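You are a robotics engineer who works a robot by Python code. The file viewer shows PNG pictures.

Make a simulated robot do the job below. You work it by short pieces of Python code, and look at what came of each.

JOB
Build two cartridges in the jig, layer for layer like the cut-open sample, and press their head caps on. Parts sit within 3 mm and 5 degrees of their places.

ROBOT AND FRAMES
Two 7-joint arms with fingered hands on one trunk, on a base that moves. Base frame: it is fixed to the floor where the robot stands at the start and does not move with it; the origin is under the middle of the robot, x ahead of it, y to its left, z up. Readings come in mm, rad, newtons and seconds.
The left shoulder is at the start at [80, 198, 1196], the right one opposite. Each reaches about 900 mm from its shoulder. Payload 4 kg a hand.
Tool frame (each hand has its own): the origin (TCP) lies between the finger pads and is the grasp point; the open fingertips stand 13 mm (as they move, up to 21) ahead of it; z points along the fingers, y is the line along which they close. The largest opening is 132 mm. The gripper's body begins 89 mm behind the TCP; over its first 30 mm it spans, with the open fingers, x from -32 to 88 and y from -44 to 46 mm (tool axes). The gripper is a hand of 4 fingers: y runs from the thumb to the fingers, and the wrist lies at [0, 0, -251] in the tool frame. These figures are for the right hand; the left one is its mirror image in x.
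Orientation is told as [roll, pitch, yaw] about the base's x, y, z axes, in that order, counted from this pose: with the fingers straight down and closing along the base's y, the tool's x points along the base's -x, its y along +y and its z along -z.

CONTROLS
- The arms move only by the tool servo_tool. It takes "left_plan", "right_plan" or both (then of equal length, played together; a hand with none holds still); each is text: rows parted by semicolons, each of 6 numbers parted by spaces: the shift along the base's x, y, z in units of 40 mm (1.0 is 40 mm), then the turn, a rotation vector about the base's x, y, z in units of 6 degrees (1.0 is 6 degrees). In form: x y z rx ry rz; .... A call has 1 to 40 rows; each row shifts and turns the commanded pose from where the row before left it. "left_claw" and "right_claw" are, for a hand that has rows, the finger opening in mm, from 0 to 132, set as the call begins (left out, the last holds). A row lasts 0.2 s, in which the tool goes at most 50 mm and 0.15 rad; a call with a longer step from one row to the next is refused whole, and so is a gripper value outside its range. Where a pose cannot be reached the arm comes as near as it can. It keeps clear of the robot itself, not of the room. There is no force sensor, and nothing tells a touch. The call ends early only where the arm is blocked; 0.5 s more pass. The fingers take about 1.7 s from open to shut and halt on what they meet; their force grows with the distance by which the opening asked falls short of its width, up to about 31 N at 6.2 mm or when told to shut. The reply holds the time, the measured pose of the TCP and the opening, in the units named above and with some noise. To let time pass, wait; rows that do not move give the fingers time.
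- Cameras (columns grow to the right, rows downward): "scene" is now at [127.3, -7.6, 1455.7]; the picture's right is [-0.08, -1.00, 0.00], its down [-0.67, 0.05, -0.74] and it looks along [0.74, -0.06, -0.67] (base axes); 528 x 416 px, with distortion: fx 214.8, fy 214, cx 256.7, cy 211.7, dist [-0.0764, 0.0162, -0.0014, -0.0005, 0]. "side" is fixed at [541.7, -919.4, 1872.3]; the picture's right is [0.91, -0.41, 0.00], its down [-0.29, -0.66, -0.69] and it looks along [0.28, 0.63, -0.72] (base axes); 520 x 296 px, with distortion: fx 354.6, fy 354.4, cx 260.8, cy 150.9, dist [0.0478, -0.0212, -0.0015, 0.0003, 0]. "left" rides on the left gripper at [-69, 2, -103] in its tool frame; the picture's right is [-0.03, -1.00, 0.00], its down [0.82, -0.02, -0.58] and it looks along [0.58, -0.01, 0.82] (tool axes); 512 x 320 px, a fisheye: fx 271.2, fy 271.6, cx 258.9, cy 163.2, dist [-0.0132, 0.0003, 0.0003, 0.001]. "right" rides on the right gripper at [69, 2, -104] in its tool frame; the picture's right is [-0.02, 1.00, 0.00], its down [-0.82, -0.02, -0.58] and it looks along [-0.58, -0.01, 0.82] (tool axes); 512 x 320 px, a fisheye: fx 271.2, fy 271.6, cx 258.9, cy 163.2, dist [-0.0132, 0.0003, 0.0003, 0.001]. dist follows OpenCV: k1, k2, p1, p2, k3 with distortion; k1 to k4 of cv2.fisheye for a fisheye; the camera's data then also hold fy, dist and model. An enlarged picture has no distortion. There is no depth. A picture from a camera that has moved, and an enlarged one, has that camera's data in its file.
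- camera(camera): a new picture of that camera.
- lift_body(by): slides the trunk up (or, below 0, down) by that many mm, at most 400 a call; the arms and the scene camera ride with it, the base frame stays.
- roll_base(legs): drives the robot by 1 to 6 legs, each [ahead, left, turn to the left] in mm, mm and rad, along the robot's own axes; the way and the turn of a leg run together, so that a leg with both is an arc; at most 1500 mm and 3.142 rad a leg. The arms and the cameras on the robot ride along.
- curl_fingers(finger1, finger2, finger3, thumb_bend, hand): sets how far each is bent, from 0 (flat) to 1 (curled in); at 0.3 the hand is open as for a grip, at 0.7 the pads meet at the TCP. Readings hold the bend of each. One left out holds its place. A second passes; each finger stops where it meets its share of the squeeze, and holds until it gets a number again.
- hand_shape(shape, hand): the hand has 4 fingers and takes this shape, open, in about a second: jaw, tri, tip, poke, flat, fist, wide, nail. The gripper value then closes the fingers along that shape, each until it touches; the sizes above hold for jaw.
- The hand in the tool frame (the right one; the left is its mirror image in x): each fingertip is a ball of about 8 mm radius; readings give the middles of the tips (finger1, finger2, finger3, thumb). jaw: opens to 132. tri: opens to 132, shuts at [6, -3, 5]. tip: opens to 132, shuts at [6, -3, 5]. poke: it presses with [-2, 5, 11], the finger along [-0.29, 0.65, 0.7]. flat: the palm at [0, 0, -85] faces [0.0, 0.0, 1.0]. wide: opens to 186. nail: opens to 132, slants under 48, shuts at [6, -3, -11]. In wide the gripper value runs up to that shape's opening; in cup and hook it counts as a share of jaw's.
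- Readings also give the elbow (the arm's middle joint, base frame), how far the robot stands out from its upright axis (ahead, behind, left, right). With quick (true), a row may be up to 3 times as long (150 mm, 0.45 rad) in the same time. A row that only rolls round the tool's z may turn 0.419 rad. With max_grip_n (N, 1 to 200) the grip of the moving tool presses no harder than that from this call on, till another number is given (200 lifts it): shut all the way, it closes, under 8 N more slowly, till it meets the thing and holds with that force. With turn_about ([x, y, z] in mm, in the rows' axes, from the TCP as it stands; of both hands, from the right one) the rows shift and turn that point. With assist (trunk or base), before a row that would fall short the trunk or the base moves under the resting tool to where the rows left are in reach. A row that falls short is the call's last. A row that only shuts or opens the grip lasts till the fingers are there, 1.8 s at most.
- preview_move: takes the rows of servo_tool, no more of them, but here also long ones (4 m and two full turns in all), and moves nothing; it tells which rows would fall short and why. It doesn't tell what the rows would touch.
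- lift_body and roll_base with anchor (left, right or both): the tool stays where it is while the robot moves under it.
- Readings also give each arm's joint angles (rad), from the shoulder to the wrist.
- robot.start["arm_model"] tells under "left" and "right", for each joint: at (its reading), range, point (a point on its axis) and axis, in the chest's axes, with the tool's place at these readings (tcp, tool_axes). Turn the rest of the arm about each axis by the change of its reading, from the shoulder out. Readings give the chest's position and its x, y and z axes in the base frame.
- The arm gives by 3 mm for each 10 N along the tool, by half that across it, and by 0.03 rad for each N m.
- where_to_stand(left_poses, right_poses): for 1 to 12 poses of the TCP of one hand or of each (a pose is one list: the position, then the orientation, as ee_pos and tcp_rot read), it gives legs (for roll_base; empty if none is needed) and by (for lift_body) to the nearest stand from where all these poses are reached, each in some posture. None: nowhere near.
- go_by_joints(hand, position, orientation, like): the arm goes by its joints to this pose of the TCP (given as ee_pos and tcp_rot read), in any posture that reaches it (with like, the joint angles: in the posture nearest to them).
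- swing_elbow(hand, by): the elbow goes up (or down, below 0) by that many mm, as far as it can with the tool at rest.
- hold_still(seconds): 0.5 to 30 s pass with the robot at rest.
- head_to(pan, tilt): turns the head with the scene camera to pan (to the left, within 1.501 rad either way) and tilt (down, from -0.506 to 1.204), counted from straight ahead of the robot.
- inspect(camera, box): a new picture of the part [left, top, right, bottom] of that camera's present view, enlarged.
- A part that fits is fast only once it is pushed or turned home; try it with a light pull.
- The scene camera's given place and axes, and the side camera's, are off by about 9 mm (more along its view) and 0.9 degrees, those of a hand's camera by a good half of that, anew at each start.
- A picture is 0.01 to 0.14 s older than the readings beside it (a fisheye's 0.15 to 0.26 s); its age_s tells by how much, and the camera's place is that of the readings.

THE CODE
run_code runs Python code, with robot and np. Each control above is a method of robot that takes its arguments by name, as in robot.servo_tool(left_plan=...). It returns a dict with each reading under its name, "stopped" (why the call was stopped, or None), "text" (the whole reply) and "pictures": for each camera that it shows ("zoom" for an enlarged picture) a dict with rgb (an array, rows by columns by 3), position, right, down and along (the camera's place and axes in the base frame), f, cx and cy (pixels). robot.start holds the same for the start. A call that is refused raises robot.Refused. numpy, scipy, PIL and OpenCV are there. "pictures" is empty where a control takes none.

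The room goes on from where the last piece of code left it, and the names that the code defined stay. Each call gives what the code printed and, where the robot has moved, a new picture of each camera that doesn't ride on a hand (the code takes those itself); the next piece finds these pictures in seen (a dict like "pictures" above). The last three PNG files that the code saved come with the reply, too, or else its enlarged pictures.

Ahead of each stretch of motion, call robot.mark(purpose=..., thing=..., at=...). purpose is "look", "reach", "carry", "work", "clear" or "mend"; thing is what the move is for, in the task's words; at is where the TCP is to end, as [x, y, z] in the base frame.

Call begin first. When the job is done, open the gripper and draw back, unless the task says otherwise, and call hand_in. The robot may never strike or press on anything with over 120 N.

Request:
begin()

```text
The code runs in /workdir/runs/start0.
t: 0.0
left_ee_pos: [557.9, 206.8, 986.1]
left_tcp_rot: [-0.001, 0.002, -0.001]
left_width: 132.1
left_shape: jaw
left_bend: [0.3, 0.3, 0.3, 0.3]
left_fingertips: [[-17.8, 74.2, 5.3], [18.4, 74.6, 5.0], [18.4, -73.5, 4.6], [-18.3, -73.6, 4.5]]
left_joint angles: [0.019, 0.265, 1.674, 0.122, 1.852, 2.854, -2.88]
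left_elbow: [267.7, 201.0, 1129.0]
right_ee_pos: [563.6, -294.4, 988.0]
right_tcp_rot: [0.0, 0.001, 0.001]
right_width: 132.1
right_shape: jaw
right_bend: [0.3, 0.3, 0.3, 0.3]
right_fingertips: [[17.8, 73.9, 4.6], [-17.5, 74.2, 5.1], [-18.1, -73.7, 4.8], [18.6, -73.7, 4.6]]
right_joint angles: [0.197, 0.358, 1.6, 0.077, 1.201, -2.759, -0.567]
right_elbow: [276.1, -237.6, 1135.2]
trunk travel left (down, up): [-605.0, 235.0]
robot x, y, heading: [1.0, -2.8, -0.003]
stands out: [652.0, 275.0, 290.0, 377.0]
chest position: [3.7, -0.3, 1196.2]
chest axes: [[1.0, 0.0, -0.0029], [0.0, 1.0, 0.0003], [0.0029, -0.0003, 1.0]]
head pan, tilt: [-0.079, 0.728]
at 0 s; pictures: scene, side
```

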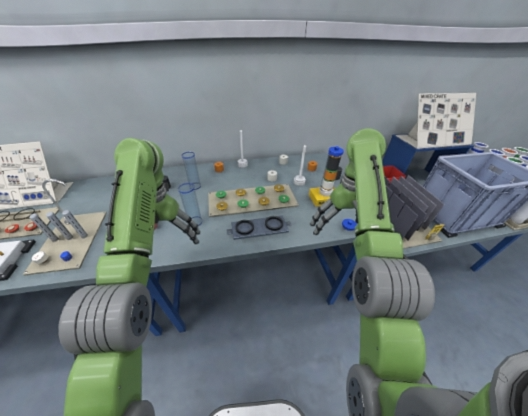

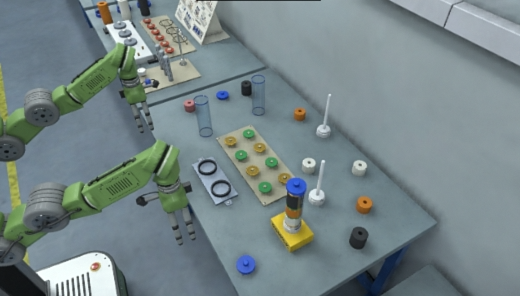

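```python
from PIL import Image
import cv2, json
print(robot.start.keys())
for k,v in robot.start['pictures'].items():
    print(k, {a:b for a,b in v.items() if a!='rgb'})
r=robot.inspect(camera='side',box=[170,60,390,290])
print(r['text'])
z=r['pictures']['zoom']; print({a:b for a,b in z.items() if a!='rgb'}, z['rgb'].shape)
r=robot.inspect(camera='side',box=[262,165,330,255])
r=robot.inspect(camera='scene',box=[290,130,370,240])
```

```text
dict_keys(['stopped', 'text', 't', 'left_ee_pos', 'left_tcp_rot', 'left_width', 'left_shape', 'left_bend', 'left_fingertips', 'left_joint angles', 'left_elbow', 'right_ee_pos', 'right_tcp_rot', 'right_width', 'right_shape', 'right_bend', 'right_fingertips', 'right_joint angles', 'right_elbow', 'trunk travel left (down, up)', 'robot x, y, heading', 'stands out', 'chest position', 'chest axes', 'head pan, tilt', 'pictures', 'arm_model'])
scene {'position': array([ 127.3,   -7.6, 1455.7]), 'right': array([-0.0782, -0.9969,  0.    ]), 'down': array([-0.6659,  0.0523, -0.7442]), 'along': array([ 0.7419, -0.0582, -0.6679]), 'f': 214.8, 'cx': 256.7, 'cy': 211.7, 'fy': 214.0, 'dist': array([-0.0764,  0.0162, -0.0014, -0.0005,  0.    ]), 'model': 'radial', 'age_s': 0.025}
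right {'position': array([ 494.2, -292.1, 1090.1]), 'right': array([ 2.610e-02,  9.997e-01, -1.000e-04]), 'down': array([ 0.8156, -0.0213,  0.5782]), 'along': array([ 0.578 , -0.0152, -0.8159]), 'f': 271.2, 'cx': 258.9, 'cy': 163.2, 'fy': 271.6, 'dist': array([-0.0132,  0.0003,  0.0003,  0.001 ]), 'model': 'fisheye', 'age_s': 0.169}
left {'position': array([ 626.4,  207.4, 1089.7]), 'right': array([ 0.0254, -0.9997, -0.0012]), 'down': array([-0.8164, -0.0215,  0.577 ]), 'along': array([-0.5769, -0.0137, -0.8167]), 'f': 271.2, 'cx': 258.9, 'cy': 163.2, 'fy': 271.6, 'dist': array([-0.0132,  0.0003,  0.0003,  0.001 ]), 'model': 'fisheye', 'age_s': 0.22}
side {'position': array([ 541.7, -919.4, 1872.3]), 'right': array([ 0.9125, -0.4091,  0.    ]), 'down': array([-0.2943, -0.6564, -0.6946]), 'along': array([ 0.2841,  0.6339, -0.7194]), 'f': 354.6, 'cx': 260.8, 'cy': 150.9, 'fy': 354.4, 'dist': array([ 0.0478, -0.0212, -0.0015,  0.0003,  0.    ]), 'model': 'radial', 'age_s': 0.014}
1.29 times; it has an f, cx and cy of its own
{'position': array([ 541.7, -919.4, 1872.3]), 'right': array([ 0.9125, -0.4091,  0.    ]), 'down': array([-0.2943, -0.6564, -0.6946]), 'along': array([ 0.2841,  0.6339, -0.7194]), 'f': 457.2, 'cx': 235.5, 'cy': 116.7, 'age_s': 0.014} (295, 520, 3)
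at 0 s; pictures: 002_zoom.png, 003_zoom.png, 004_zoom.png
```

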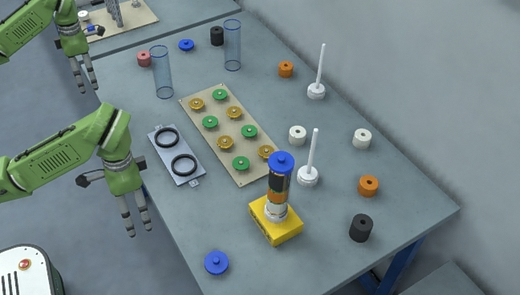

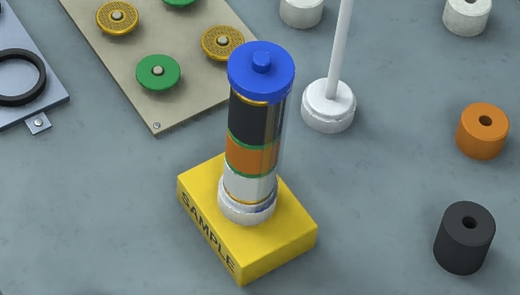

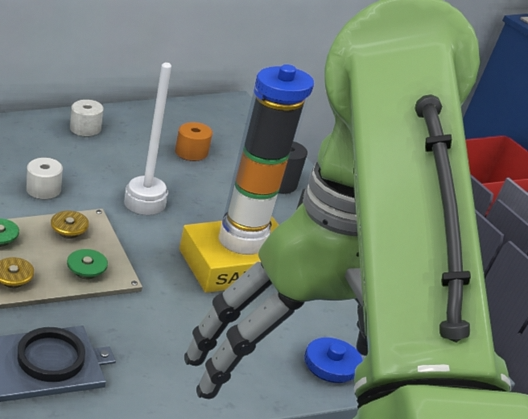

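```python
import os
def up(rgb,s): return cv2.resize(rgb,None,fx=s,fy=s,interpolation=cv2.INTER_CUBIC)
def save(name,rgb,s=1): Image.fromarray(up(rgb,s) if s!=1 else rgb).save(name)
def zoom(cam,box):
    return robot.inspect(camera=cam,box=box)['pictures']['zoom']
Z={}
Z['s_sample']=zoom('scene',[300,140,356,210])
Z['d_sample']=zoom('side',[270,172,320,250])
save('a.png',Z['s_sample']['rgb'],2); save('b.png',Z['d_sample']['rgb'],2)
Z['s_all']=zoom('scene',[150,115,370,250])
save('c.png',Z['s_all']['rgb'],2)
for k,z in Z.items(): print(k,z['f'],z['cx'],z['cy'],z['rgb'].shape)
```

```text
s_sample 1249.9 -158.7 428.0 (419, 528, 3)
d_sample 1345.4 130.4 -80.2 (295, 520, 3)
s_all 498.6 255.5 279.9 (419, 528, 3)
at 0 s; pictures: a.png, b.png, c.png
```

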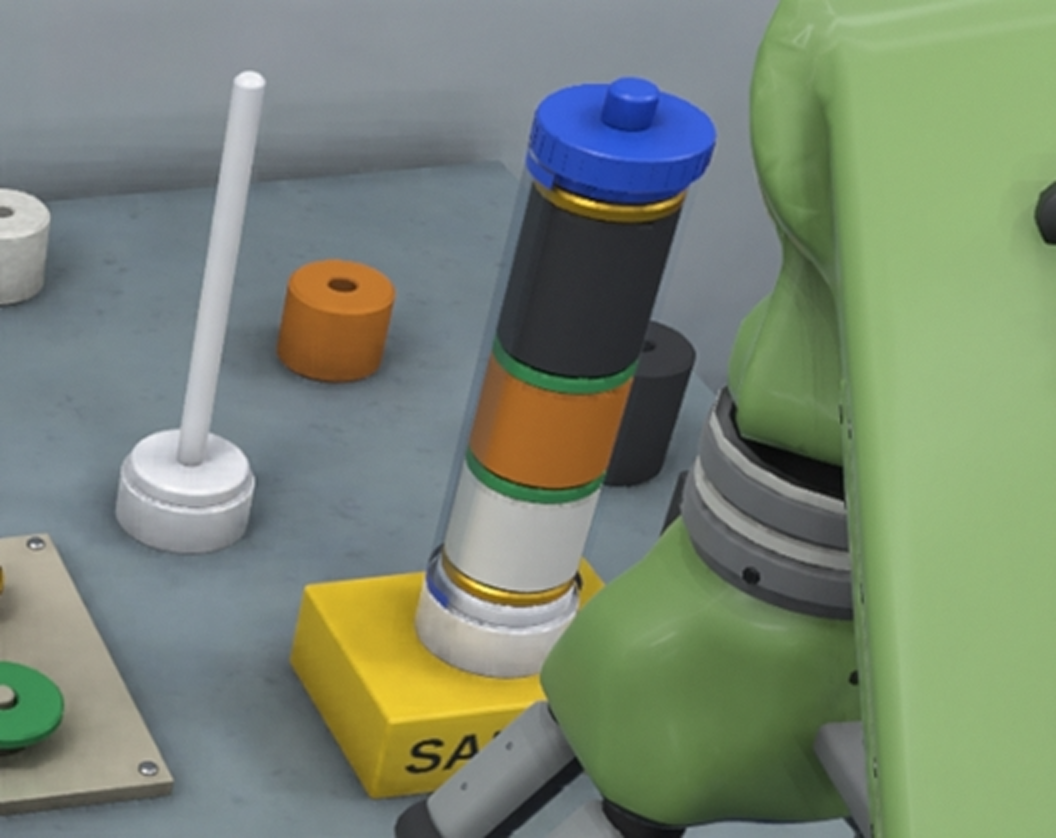

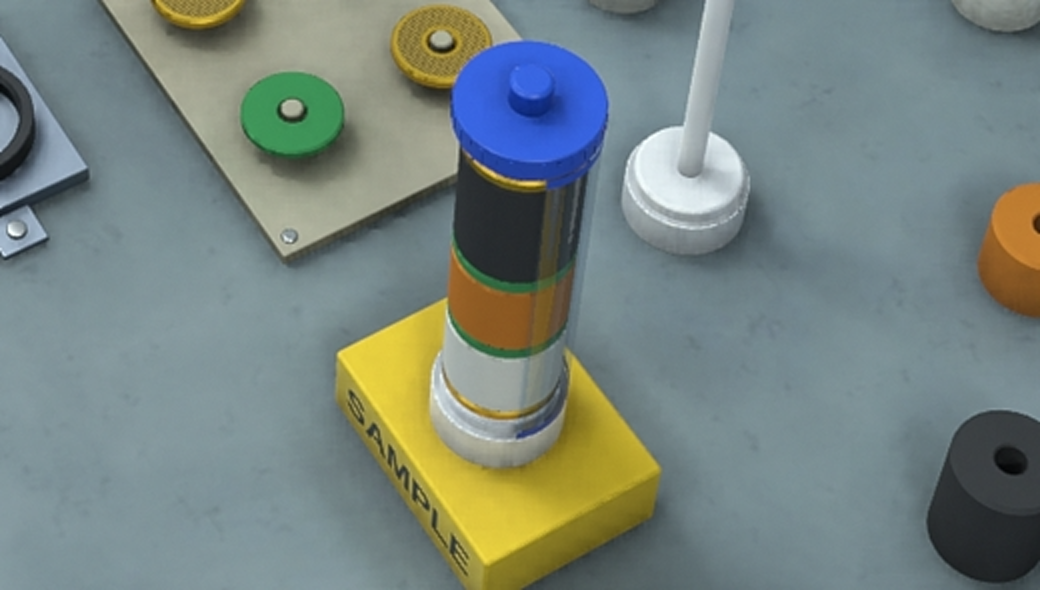

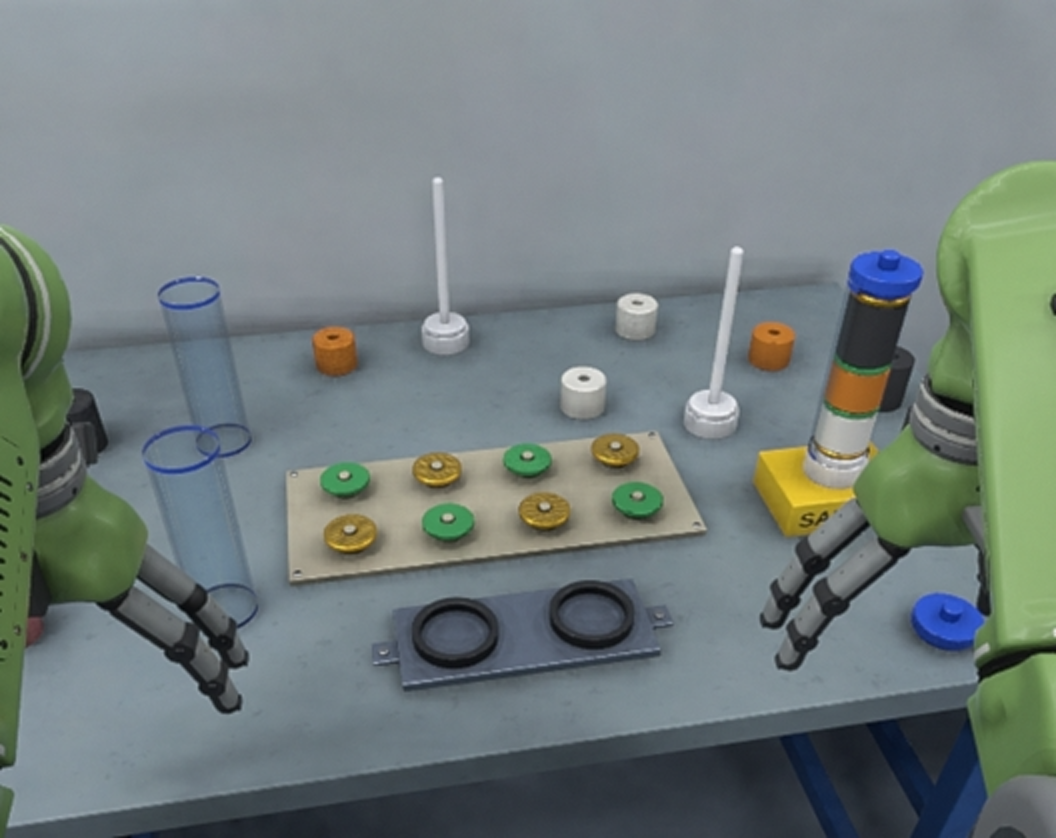

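```python
Z['d_left']=zoom('side',[178,68,282,142])
Z['d_mid']=zoom('side',[185,120,300,212])
Z['d_right']=zoom('side',[285,88,380,215])
save('a.png',Z['d_left']['rgb'],2); save('b.png',Z['d_mid']['rgb'],2); save('c.png',Z['d_right']['rgb'],2)
```

```text
at 0 s; pictures: a.png, b.png, c.png
```

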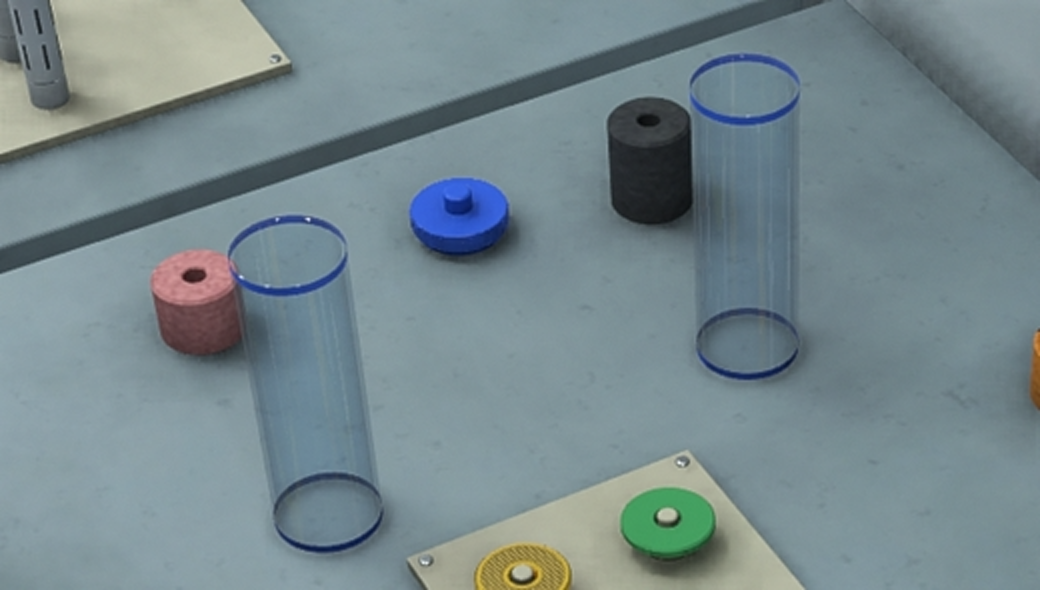

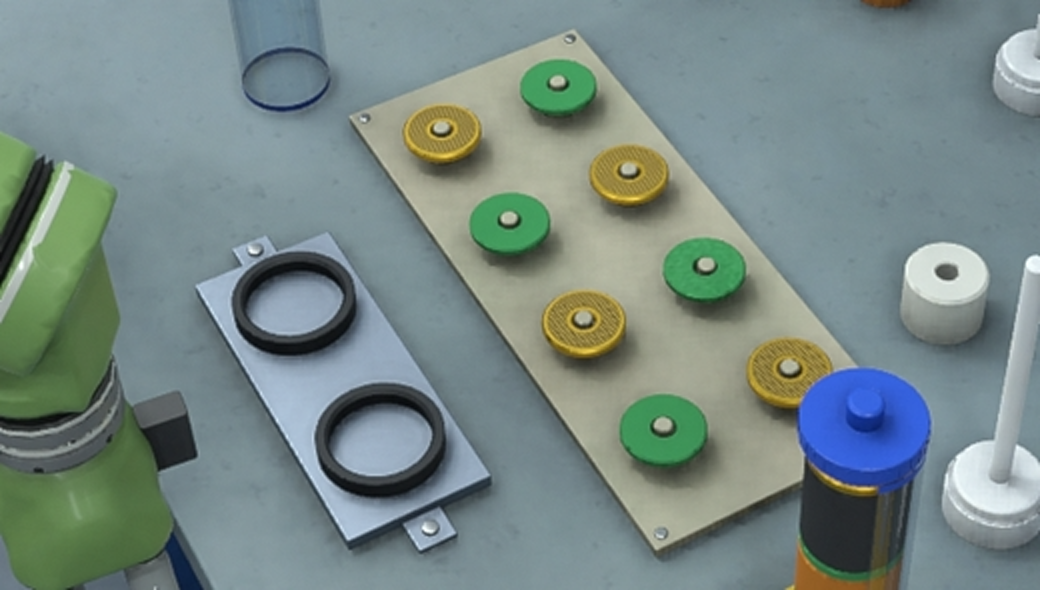

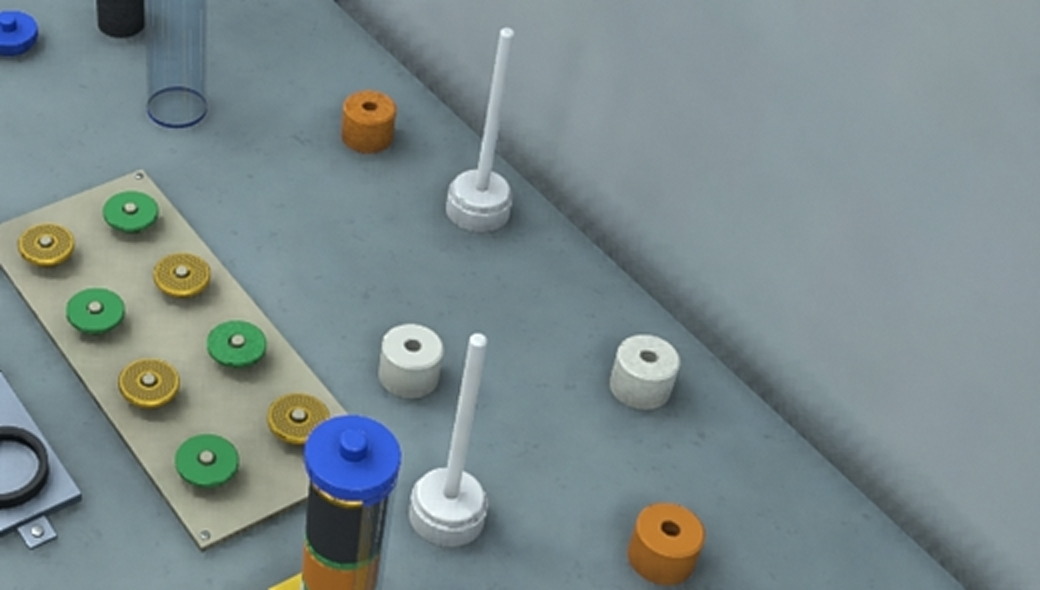

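```python
L0=robot.camera(camera='left')['pictures']['left']; R0=robot.camera(camera='right')['pictures']['right']
save('a.png',L0['rgb'],2); save('b.png',R0['rgb'],2)
print(robot.start['arm_model'])
```

```text
{'left': {'at': [0.01955, 0.26494, 1.67342, 0.1227, 1.85249, 2.85414, -2.87944], 'range': [[-1.8675, 1.8675], [-1.15192, 2.16421], [-0.45379, 1.65806], [0.03491, 2.56563], [-2.86234, 2.86234], [-2.86234, 2.86234], [-3.00197, 3.00197]], 'point': [[76.2, 197.9, 100.4], [76.5, 197.8, 0.3], [121.0, 198.7, -161.6], [264.4, 201.5, -67.3], [367.5, 203.5, -52.8], [550.2, 207.2, 45.4], [550.6, 207.1, -24.6]], 'axis': [[-0.0029, 0.0003, 1.0], [0.0196, -0.9998, 0.0003], [0.0196, -0.9998, 0.0003], [0.0196, -0.9998, 0.0003], [-0.8808, -0.0174, -0.4733], [-0.8388, 0.2245, 0.496], [-0.0049, 0.0003, 1.0]], 'slides': [False, False, False, False, False, False, False], 'tcp': [551.5, 207.1, -206.0], 'tool_axes': [[-1.0, -0.0001, -0.0049], [-0.0001, 1.0, -0.0003], [0.0049, -0.0003, -1.0]]}, 'right': {'at': [0.19705, 0.35779, 1.60099, 0.0761, 1.20096, -2.75849, -0.56741], 'range': [[-1.8675, 1.8675], [-1.15192, 2.16421], [-0.45379, 1.65806], [0.03491, 2.56563], [-2.86234, 2.86234], [-2.86234, 2.86234], [-3.00197, 3.00197]], 'point': [[76.2, -197.2, 100.5], [76.5, -197.2, 0.4], [134.7, -208.8, -156.7], [273.5, -236.5, -59.4], [374.9, -256.8, -47.6], [556.5, -293.1, 45.8], [556.9, -293.1, -24.2]], 'axis': [[0.0029, -0.0003, -1.0], [-0.1958, -0.9806, -0.0003], [-0.1958, -0.9806, -0.0003], [-0.1958, -0.9806, -0.0003], [0.8756, -0.175, 0.4502], [0.7331, -0.4654, -0.4959], [0.0054, -0.0008, -1.0]], 'slides': [False, False, False, False, False, False, False], 'tcp': [557.9, -293.3, -205.6], 'tool_axes': [[-1.0, -0.0004, -0.0054], [-0.0004, 1.0, -0.0008], [0.0054, -0.0008, -1.0]]}}
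at 0 s; pictures: a.png, b.png
```

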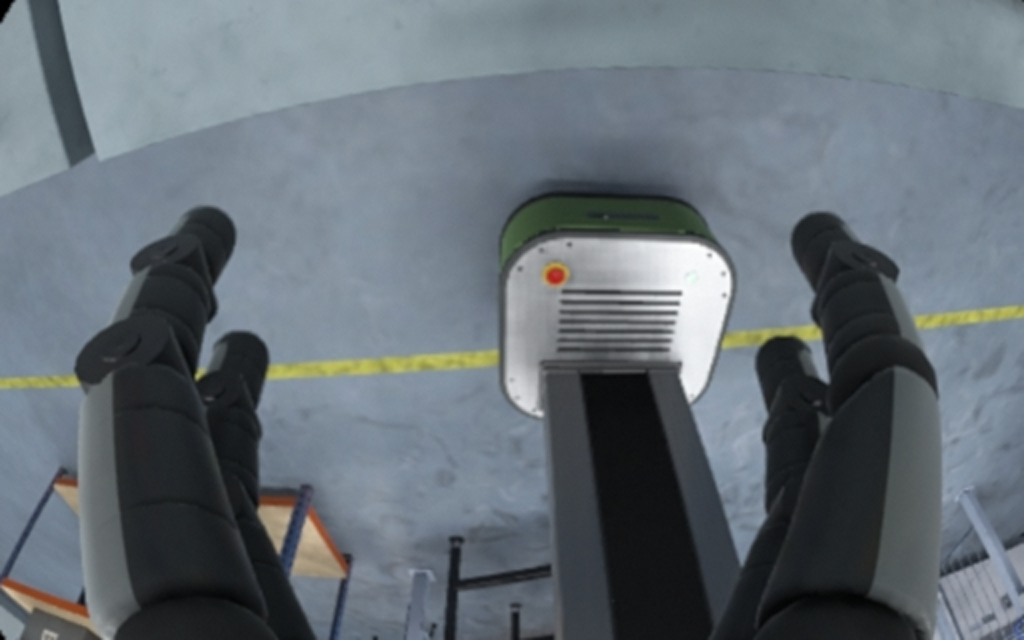

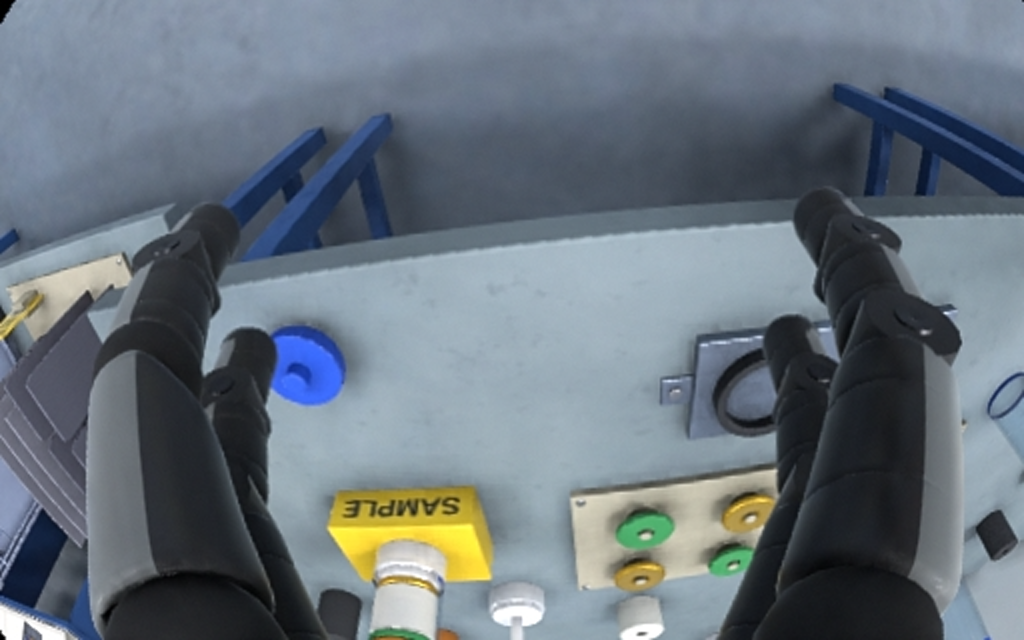

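```python
from scipy.spatial.transform import Rotation as Rot
from scipy.optimize import least_squares
np.set_printoptions(precision=2,suppress=True,linewidth=160)
def camR(p):
    M=np.array([p['right'],p['down'],p['along']],float).T
    U,S,Vt=np.linalg.svd(M); return U@Vt
def ray_c(p,u,v):
    m=p.get('model'); fy=p.get('fy',p['f'])
    if m is None or 'dist' not in p: d=np.array([(u-p['cx'])/p['f'],(v-p['cy'])/fy,1.])
    else:
        K=np.array([[p['f'],0,p['cx']],[0,fy,p['cy']],[0,0,1.]])
        pt=np.array([[[u,v]]],float)
        if m=='fisheye': q=cv2.fisheye.undistortPoints(pt,K,np.array(p['dist'],float))
        else: q=cv2.undistortPointsIter(pt,K,np.array(p['dist'],float),None,None,(3,50,1e-9))
        d=np.array([q[0,0,0],q[0,0,1],1.])
    return d/np.linalg.norm(d)
def ray(p,u,v): return np.array(p['position'],float),camR(p)@ray_c(p,u,v)
def proj_c(p,Pc):
    Pc=np.atleast_2d(Pc); m=p.get('model'); fy=p.get('fy',p['f'])
    x=Pc[:,0]/Pc[:,2]; y=Pc[:,1]/Pc[:,2]
    if m=='fisheye':
        r=np.hypot(Pc[:,0],Pc[:,1])+1e-12; th=np.arctan2(r,Pc[:,2]); k=p['dist']
        td=th*(1+k[0]*th**2+k[1]*th**4+k[2]*th**6+k[3]*th**8); x=Pc[:,0]/r*td; y=Pc[:,1]/r*td
    elif m=='radial':
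        k1,k2,p1,p2,k3=p['dist']; r2=x*x+y*y; g=1+k1*r2+k2*r2**2+k3*r2**3
        x,y=x*g+2*p1*x*y+p2*(r2+2*x*x), y*g+p1*(r2+2*y*y)+2*p2*x*y
    return np.stack([p['f']*x+p['cx'],fy*y+p['cy']],1)
def proj(p,P): return proj_c(p,(np.atleast_2d(P)-p['position'])@camR(p))
def tri(rays):
    A=np.zeros((3,3));b=np.zeros(3)
    for o,d in rays:
        M=np.eye(3)-np.outer(d,d);A+=M;b+=M@o
    P=np.linalg.solve(A,b)
    return P,[float(np.linalg.norm(np.cross(P-o,d))) for o,d in rays]
def onz(p,u,v,z):
    o,d=ray(p,u,v); return o+d*(z-o[2])/d[2]
def h(u,v,s=2): return (u+0.5)/s-0.5,(v+0.5)/s-0.5
obs={
'scr_FL':(('s_all',297,572),('d_mid',364,118)),
'scr_BL':(('s_all',294,473),('d_mid',570,38)),
'scr_FR':(('s_all',696,524),('d_mid',661,533)),
'jig_L':(('s_all',384,652),('d_mid',255,249)),
'jig_R':(('s_all',659,616),('d_mid',430,527)),
'g1':(('s_all',350,529),('d_mid',441,128)),
'n1':(('s_all',344,475),('d_mid',557,82)),
'g2':(('s_all',437,465),('d_mid',629,169)),
'n2':(('s_all',447,518),('d_mid',509,218)),
'g3':(('s_all',544,507),('d_mid',583,318)),
'n3':(('s_all',527,456),('d_mid',706,265)),
'g4':(('s_all',615,446),('d_mid',789,367)),
'n4':(('s_all',637,496),('d_mid',662,425)),
'rodA':(('s_all',737,251),('d_right',478,340)),
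'rodB':(('s_all',438,181),('d_right',506,33)),
'w1':(('s_all',584,378),('d_right',412,345)),
'w2':(('s_all',637,303),('d_right',648,356)),
'o1':(('s_all',773,332),('d_right',670,528)),
'o2':(('s_all',334,337),('d_right',370,106)),
'scap':(('s_all',889,257),('d_right',353,440)),
't1top':(('s_all',182,449),('d_left',288,254)),
't2top':(('s_all',189,292),('d_left',745,88)),
't2bot':(('s_all',223,439),('d_left',748,343)),
'ringL':(('s_all',455,629),('d_mid',294,298)),
'ringR':(('s_all',591,611),('d_mid',380,434)),
}
P0={}
for k,o in obs.items():
    P,e=tri([ray(Z[c],*h(u,v)) for c,u,v in o]); P0[k]=P; print(k,P,np.round(e,1))
```

```text
scr_FL [818.26 136.78 833.22] [0.1 0.1]
scr_BL [971.86 152.54 833.54] [0.7 0.7]
scr_FR [ 858.23 -245.13  832.95] [0.4 0.4]
jig_L [717.25  56.38 828.58] [1.5 1.5]
jig_R [ 742.46 -186.35  827.95] [1.6 1.6]
g1 [854.93  88.11 851.77] [0.8 0.8]
n1 [939.72  97.55 851.84] [0.7 0.7]
g2 [949.79   4.41 851.87] [1.1 1.1]
n2 [865.14  -3.24 851.03] [0.9 0.9]
g3 [874.63 -97.17 850.98] [1. 1.]
n3 [959.62 -88.34 850.62] [1. 1.]
g4 [ 969.02 -181.17  851.33] [1. 1.]
n4 [ 883.92 -189.65  851.31] [0.8 0.8]
rodA [1038.35 -300.5  1028.63] [0.9 0.9]
rodB [1239.44  -12.04 1029.32] [1.3 1.3]
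w1 [1082.31 -163.    864.76] [1.1 1.1]
w2 [1252.45 -252.27  864.39] [1.2 1.2]
o1 [1167.24 -401.64  864.29] [0.8 0.8]
o2 [1197.19  120.36  864.72] [1.7 1.7]
scap [ 891.31 -383.85 1087.79] [1. 1.]
t1top [ 783.92  199.8  1000.85] [1.2 1.2]
t2top [1047.34  235.98 1001.91] [0.9 0.9]
t2bot [1048.39  236.55  827.42] [0.7 0.7]
ringL [724.33  -5.48 843.85] [0.9 0.9]
ringR [ 736.75 -124.31  843.79] [0.8 0.8]
at 0 s; pictures: none, as the robot has not moved
```

```python
S0=robot.camera(camera='scene')['pictures']['scene']; D0=robot.camera(camera='side')['pictures']['side']
def zoom_at(cam,full,P,w=None):
    H,W=full['rgb'].shape[:2]
    u,v=proj(full,P)[0]; w=w or W/12; hh=w*H/W
    box=[max(0,u-w),max(0,v-hh),min(W,u+w),min(H,v+hh)]
    return zoom(cam,[int(round(b)) for b in box])
Z['s_jig']=zoom_at('scene',S0,[730,-65,840]); Z['d_jig']=zoom_at('side',D0,[730,-65,840],30)
Z['d_baseA']=zoom_at('side',D0,[1038,-300,900],30)
save('a.png',Z['s_jig']['rgb'],2); save('b.png',Z['d_jig']['rgb'],2); save('c.png',Z['d_baseA']['rgb'],2)
for k in ['s_jig','d_jig','d_baseA']: print(Z[k]['f'])
```

```text
1270.9
3079.3
3079.3
at 0 s; pictures: a.png, b.png, c.png
```

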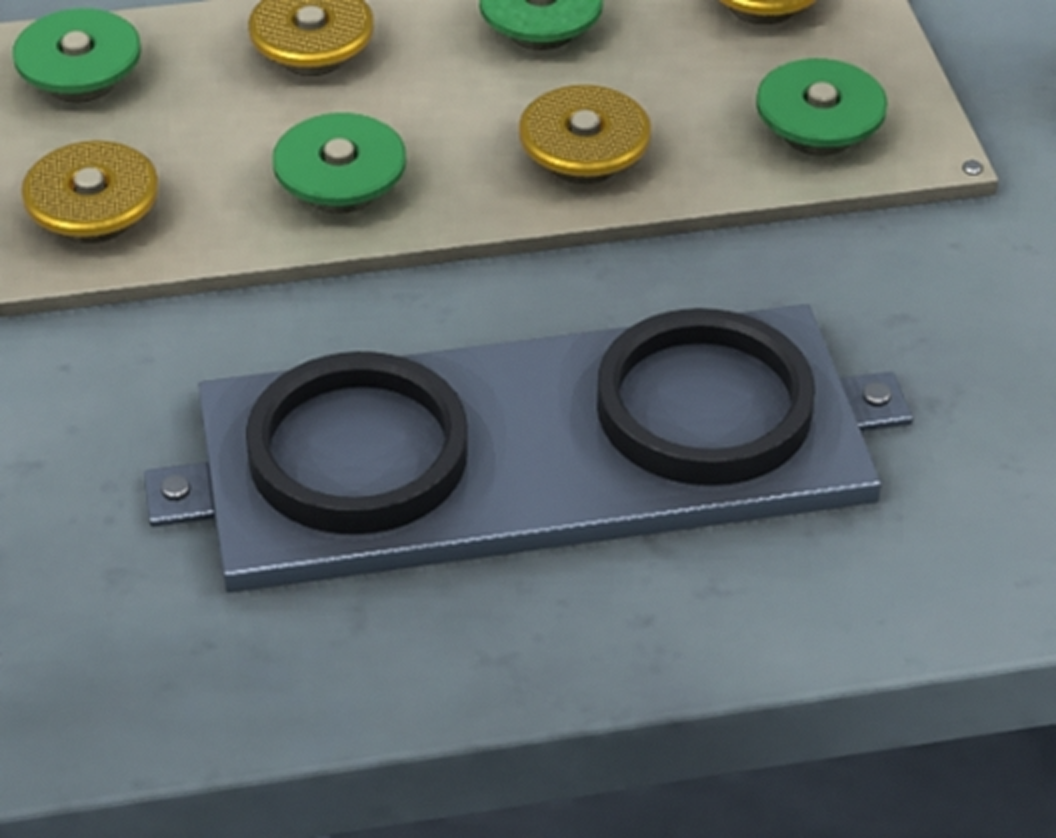

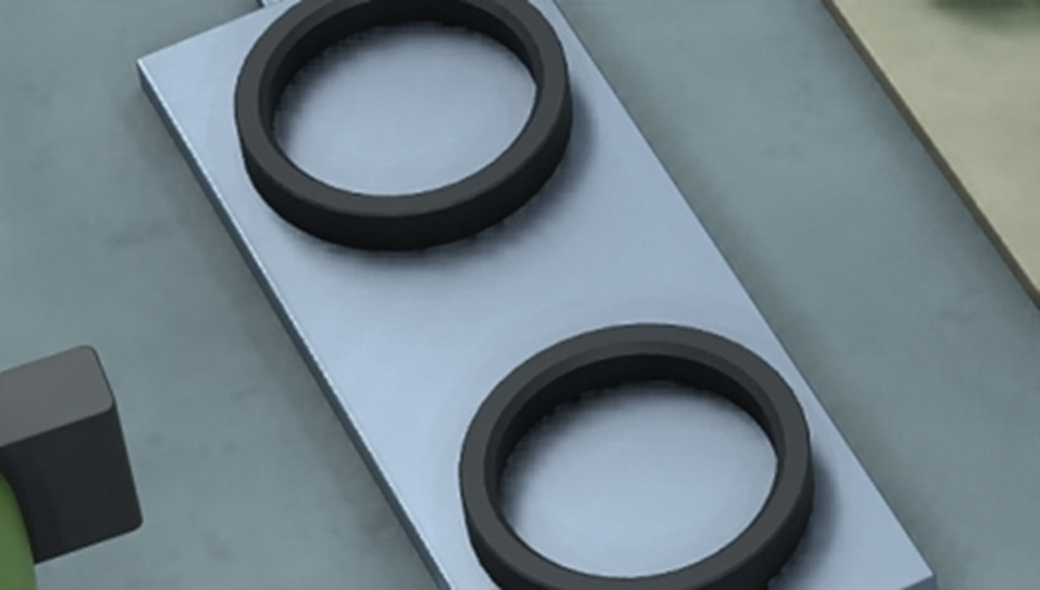

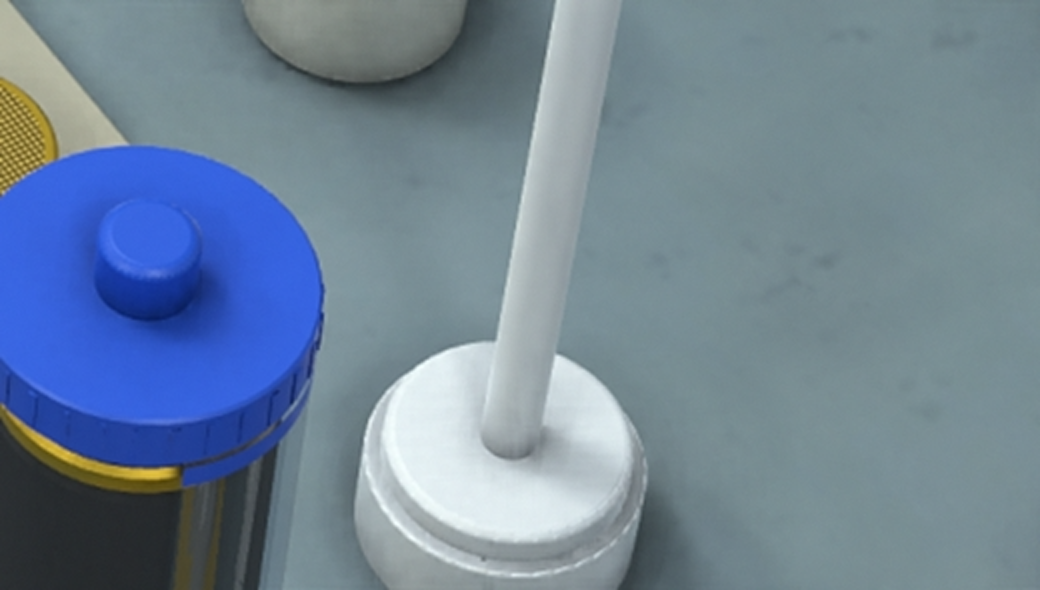

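```python
def zoom_sq(cam,full,P,w):
    H,W=full['rgb'].shape[:2]
    u,v=proj(full,P)[0]; hh=w*H/W
    return zoom(cam,[int(round(b)) for b in [max(0,u-w),max(0,v-hh),min(W,u+w),min(H,v+hh)]])
Z['d_w1']=zoom_sq('side',D0,[1082,-163,850],16)
Z['d_g3']=zoom_sq('side',D0,[874,-97,845],16)
pc=onz(D0,246,265,845); pk=onz(D0,359,233,885); print(pc,pk)
Z['d_capR']=zoom_sq('side',D0,pc,20)
Z['d_kR']=zoom_sq('side',D0,pk-[0,0,30],24)
Z['s_baseA']=zoom_sq('scene',S0,[1038,-300,850],14)
Z['s_rodA']=zoom_sq('scene',S0,[1038,-300,1020],8)
Z['s_g3']=zoom_sq('scene',S0,[874,-97,845],14)
Z['s_w1']=zoom_sq('scene',S0,[1082,-163,850],14)
def mosaic(ims,n=2):
    H=max(i.shape[0] for i in ims);W=max(i.shape[1] for i in ims)
    rows=(len(ims)+n-1)//n; M=np.zeros((rows*H,n*W,3),np.uint8)
    for k,i in enumerate(ims): M[k//n*H:k//n*H+i.shape[0],k%n*W:k%n*W+i.shape[1]]=i
    return M
save('a.png',mosaic([Z[k]['rgb'] for k in ['d_w1','d_g3','d_capR','d_kR']]))
save('b.png',mosaic([Z[k]['rgb'] for k in ['s_baseA','s_rodA','s_g3','s_w1']]))
for k in ['d_w1','d_g3','d_capR','d_kR','s_baseA','s_rodA','s_g3','s_w1']: print(k,Z[k]['f'],Z[k]['rgb'].shape)
```

```text
[ 707.11 -439.44  845.  ] [1066.55 -504.33  885.  ]
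d_w1 5609.7 (295, 520, 3)
d_g3 5609.7 (295, 520, 3)
d_capR 4627.1 (295, 520, 3)
d_kR 3739.7 (295, 520, 3)
s_baseA 3015.1 (419, 528, 3)
s_rodA 3015.1 (419, 528, 3)
s_g3 3015.1 (419, 528, 3)
s_w1 3015.1 (419, 528, 3)
at 0 s; pictures: a.png, b.png
```

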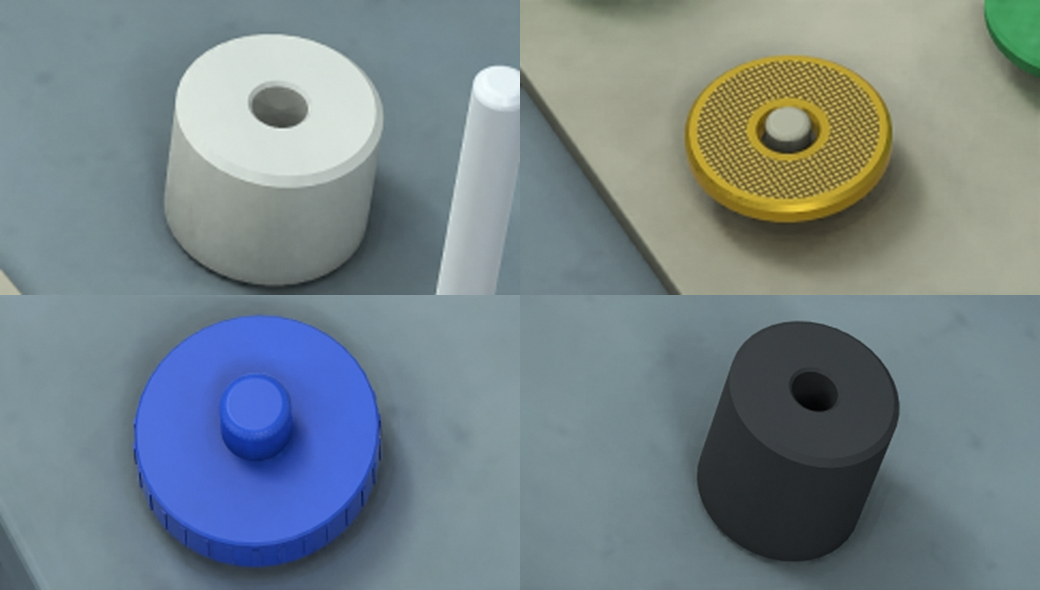

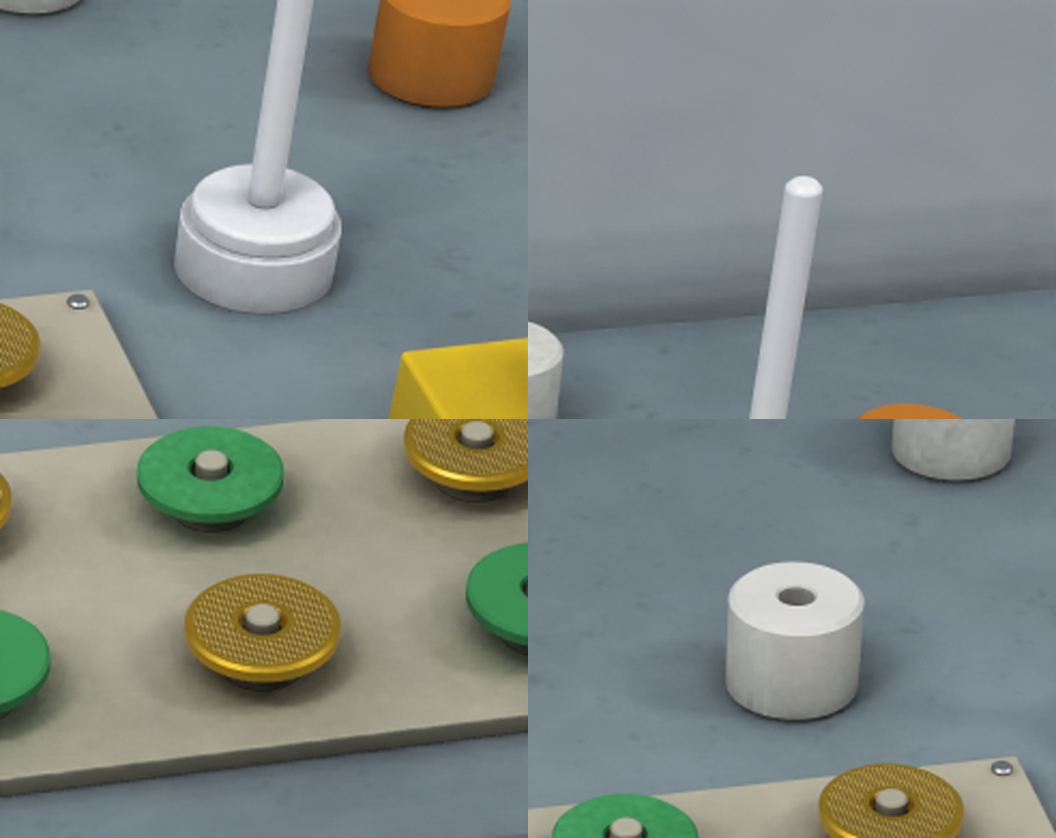

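```python
zt=826
print('button',tri([ray(D0,95,266),ray(L0,*h(555,275))]))
for n,(u,v) in dict(colL=(548,372),colR=(683,372),chFL=(540,236),chFR=(690,234)).items():
    P,e=tri([ray(D0,95,266),ray(L0,*h(555,275))]); print(n,onz(L0,*h(u,v),P[2]))
for n,(u,v) in dict(e1=(0,800),e2=(500,742),e3=(960,684),wall1=(100,345),wall2=(835,284)).items(): print(n,onz(Z['s_all'],*h(u,v),zt))
for n,(u,v,z) in dict(pink=(194,275,864),kL=(649,120,886),capL=(458,193,858),t1b=(328,512,827),t2b=(748,343,827)).items(): print(n,onz(Z['d_left'],*h(u,v),z))
for n,(u,v) in dict(c1=(437,222),c2=(265,68),c3=(150,107)).items(): print(n,onz(D0,u,v,zt))
for n,(u,v) in dict(legL=(183,331),legR=(331,303)).items(): print(n,onz(S0,u,v,0))
Z['d_robot']=zoom('side',[0,30,210,296]); Z['s_low']=zoom('scene',[100,220,420,416])
save('a.png',Z['d_robot']['rgb'],2); save('b.png',Z['s_low']['rgb'],2)
Z['l_up']=zoom('left',[200,80,420,320]); save('c.png',Z['l_up']['rgb'],2)
```

```text
button (array([144.84, 131.75, 249.99]), [3.059490544108175, 3.0594905441082965])
colL [-76.55 130.49 249.99]
colR [ -72.86 -153.63  249.99]
chFL [224.32 161.05 249.99]
chFR [ 241.25 -103.96  249.99]
e1 [589.82 338.72 826.  ]
e2 [614.34 -36.74 826.  ]
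e3 [ 644.25 -421.81  826.  ]
wall1 [1266.87  416.84  826.  ]
wall2 [1356.1  -547.77  826.  ]
pink [768.17 380.97 864.  ]
kL [1050.37  384.83  886.  ]
capL [933.68 400.1  858.  ]
t1b [784.87 200.71 827.  ]
t2b [1049.12  237.97  827.  ]
c1 [1363.94 -550.34  826.  ]
c2 [1223.9   548.36  826.  ]
c3 [602.24 470.08 826.  ]
legL [638.49 424.06   0.  ]
legR [ 746.61 -577.3     0.  ]
at 0 s; pictures: a.png, b.png, c.png
```

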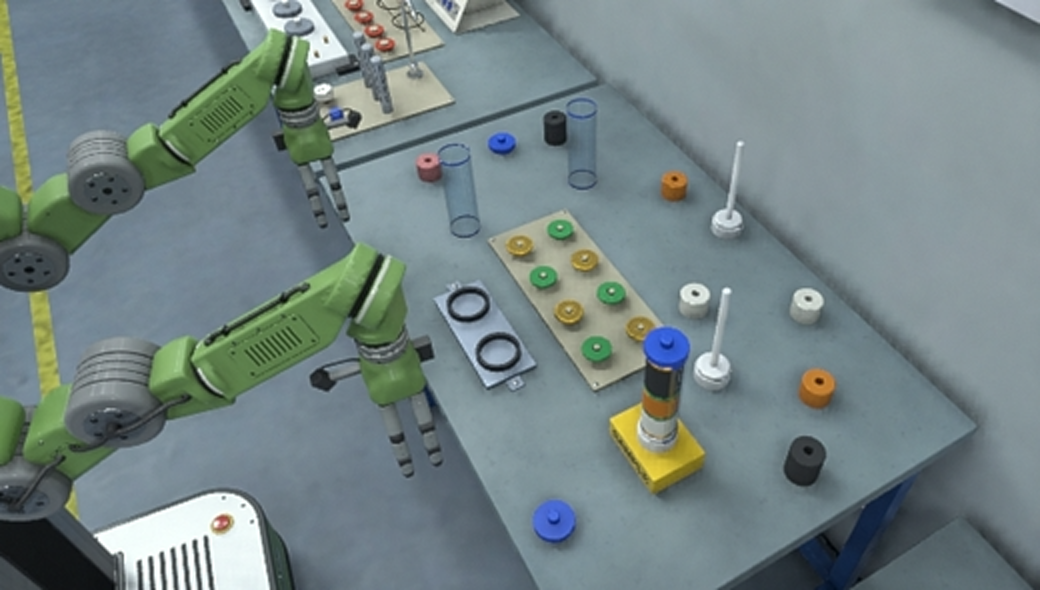

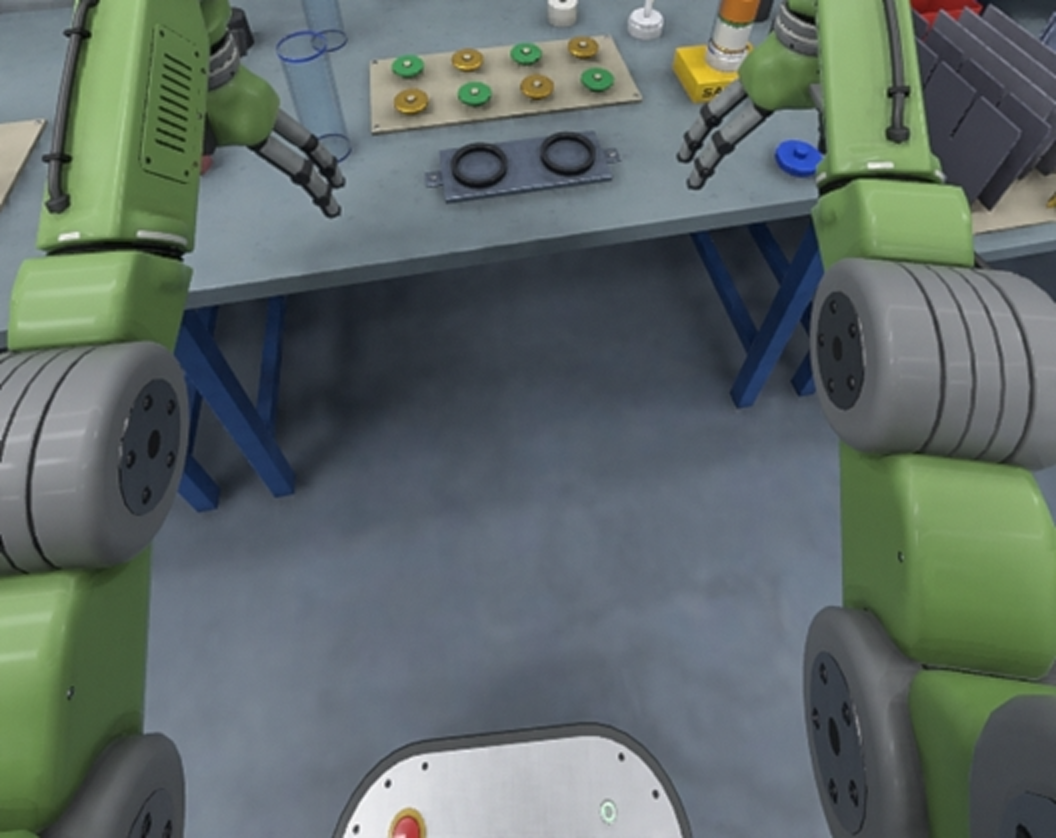

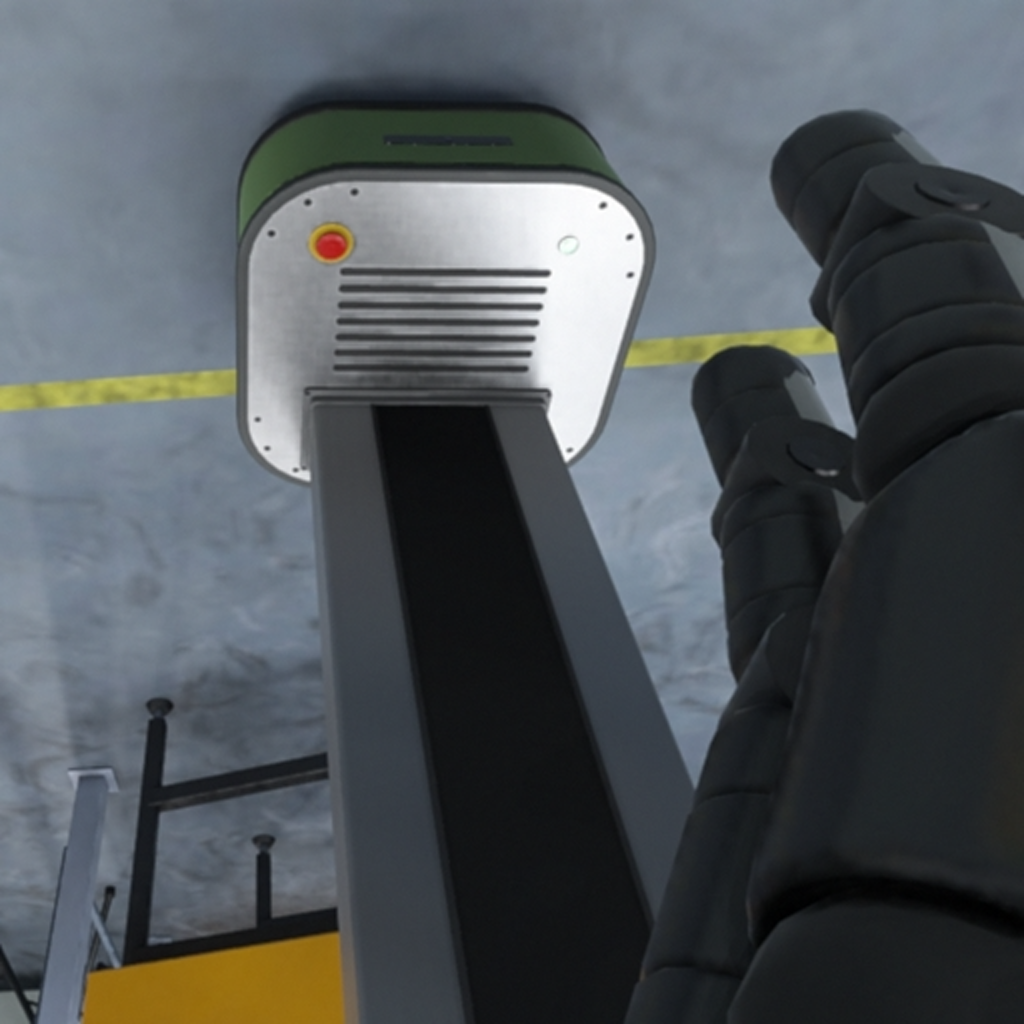

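```python
AM=robot.start['arm_model']
def fk(hand,q):
    m=AM[hand]; R=np.eye(3); t=np.zeros(3); pts=[];axs=[]
    for i in range(7):
        p=np.array(m['point'][i]); a=np.array(m['axis'][i]); a=a/np.linalg.norm(a)
        pts.append(R@p+t); axs.append(R@a)
        Ri=Rot.from_rotvec(a*(q[i]-m['at'][i])).as_matrix()
        t=R@(p-Ri@p)+t; R=R@Ri
    return R@np.array(m['tcp'])+t, R@np.array(m['tool_axes']).T, np.array(pts), np.array(axs)
# planar reach of the wrist with the tool straight down
m=AM['left']; rg=np.array(m['range'])
G=[]
for q2 in np.linspace(*rg[1],67):
  for q3 in np.linspace(*rg[2],29):
    for q4 in np.linspace(*rg[3],41):
        G.append((q2,q3,q4))
G=np.array(G)
def rot2(v,a): return np.stack([v[0]*np.cos(a)-v[1]*np.sin(a),v[0]*np.sin(a)+v[1]*np.cos(a)],1)
pp=np.array(m['point'])[:,[0,2]]; d=G-np.array(m['at'][1:4]); c=np.cumsum(d,1)
Wp=rot2(pp[2]-pp[1],c[:,0])+rot2(pp[3]-pp[2],c[:,1])+rot2(pp[5]-pp[3],c[:,2])
fa=np.degrees(np.arctan2(0.4733,0.8808)+c[:,2])
for tilt in (0,15):
  print('tilt',tilt)
  for dz in range(-400,151,50):
    s=(abs(Wp[:,1]-dz)<6)&(fa<27+tilt)&(Wp[:,0]>0)
    print(dz, (round(Wp[s,0].min()),round(Wp[s,0].max())) if s.any() else None,end='; ')
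  print()
for nm,kw in dict(w2=dict(right_poses=[[1252,-252,850,0,0,0]]),jigR=dict(right_poses=[[737,-124,1100,0,0,0],[737,-124,900,0,0,0],[969,-181,850,0,0,0]]),
   tube=dict(left_poses=[[737,-124,1210,0,0,0],[724,-5,1210,0,0,0],[724,-5,1000,0,0,0],[784,200,990,0,0,0]]),
   all=dict(right_poses=[[737,-124,1090,0,0,0],[1082,-163,850,0,0,0],[1066,-504,870,0,0,0]])).items():
    print(nm,robot.where_to_stand(**kw)['text'])
```

```text
tilt 0
-400 (3, 511); -350 (1, 546); -300 (1, 574); -250 (4, 598); -200 (52, 616); -150 (76, 629); -100 (249, 639); -50 (421, 644); 0 (469, 647); 50 (495, 645); 100 (570, 639); 150 (592, 629); 
tilt 15
-400 (3, 511); -350 (1, 546); -300 (1, 574); -250 (4, 598); -200 (52, 616); -150 (76, 629); -100 (88, 639); -50 (183, 644); 0 (379, 647); 50 (413, 645); 100 (446, 639); 150 (458, 629); 
w2 legs: [[600.0, -75.0, 0.0], [0.0, 0.0, 0.262]]
by: -100.0
jigR legs: None
by: None
tube legs: [[225.0, 75.0, 0.0]]
by: 200.0
all legs: None
by: None
at 0 s; pictures: scene, side
```

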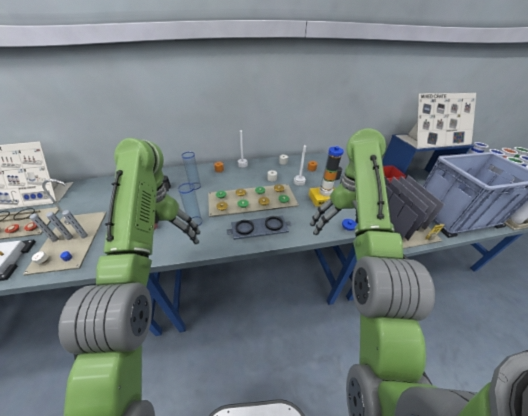

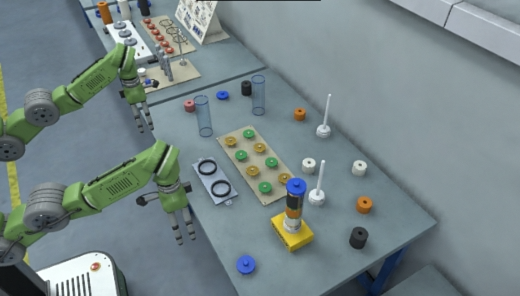

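```python
import time
t0=time.time(); rs=[robot.camera(camera='right') for i in range(8)]; print(time.time()-t0)
print(rs[0].keys()); print(rs[0]['text'])
for r in rs: print(r['pictures']['right']['position'],np.round(r['pictures']['right']['along'],4).tolist())
Z['d_t1top']=zoom_sq('side',D0,[784,200,1000],12)
Z['d_t1bot']=zoom_sq('side',D0,[784,200,830],12)
Z['s_t1top']=zoom_sq('scene',S0,[784,200,1000],14)
Z['d_capL']=zoom_sq('side',D0,[934,400,840],12)
save('a.png',mosaic([Z[k]['rgb'] for k in ['d_t1top','d_t1bot','s_t1top','d_capL']]))
for k in ['d_t1top','d_t1bot','s_t1top','d_capL']: print(k,Z[k]['f'],Z[k]['rgb'].shape)
```

```text
4.034124135971069
dict_keys(['stopped', 'text', 'taken', 'pictures'])
taken
[ 494.2 -292.1 1090.1] [0.578, -0.0152, -0.8159]
[ 494.2 -292.1 1090.1] [0.578, -0.0152, -0.8159]
[ 494.2 -292.1 1090.1] [0.578, -0.0152, -0.8159]
[ 494.2 -292.1 1090.1] [0.578, -0.0152, -0.8159]
[ 494.2 -292.1 1090.1] [0.578, -0.0152, -0.8159]
[ 494.2 -292.1 1090.1] [0.578, -0.0152, -0.8159]
[ 494.2 -292.1 1090.1] [0.578, -0.0152, -0.8159]
[ 494.2 -292.1 1090.1] [0.578, -0.0152, -0.8159]
d_t1top 5609.7 (295, 520, 3)
d_t1bot 5609.7 (295, 520, 3)
s_t1top 3015.1 (419, 528, 3)
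d_capL 5609.7 (295, 520, 3)
at 0 s; pictures: a.png
```

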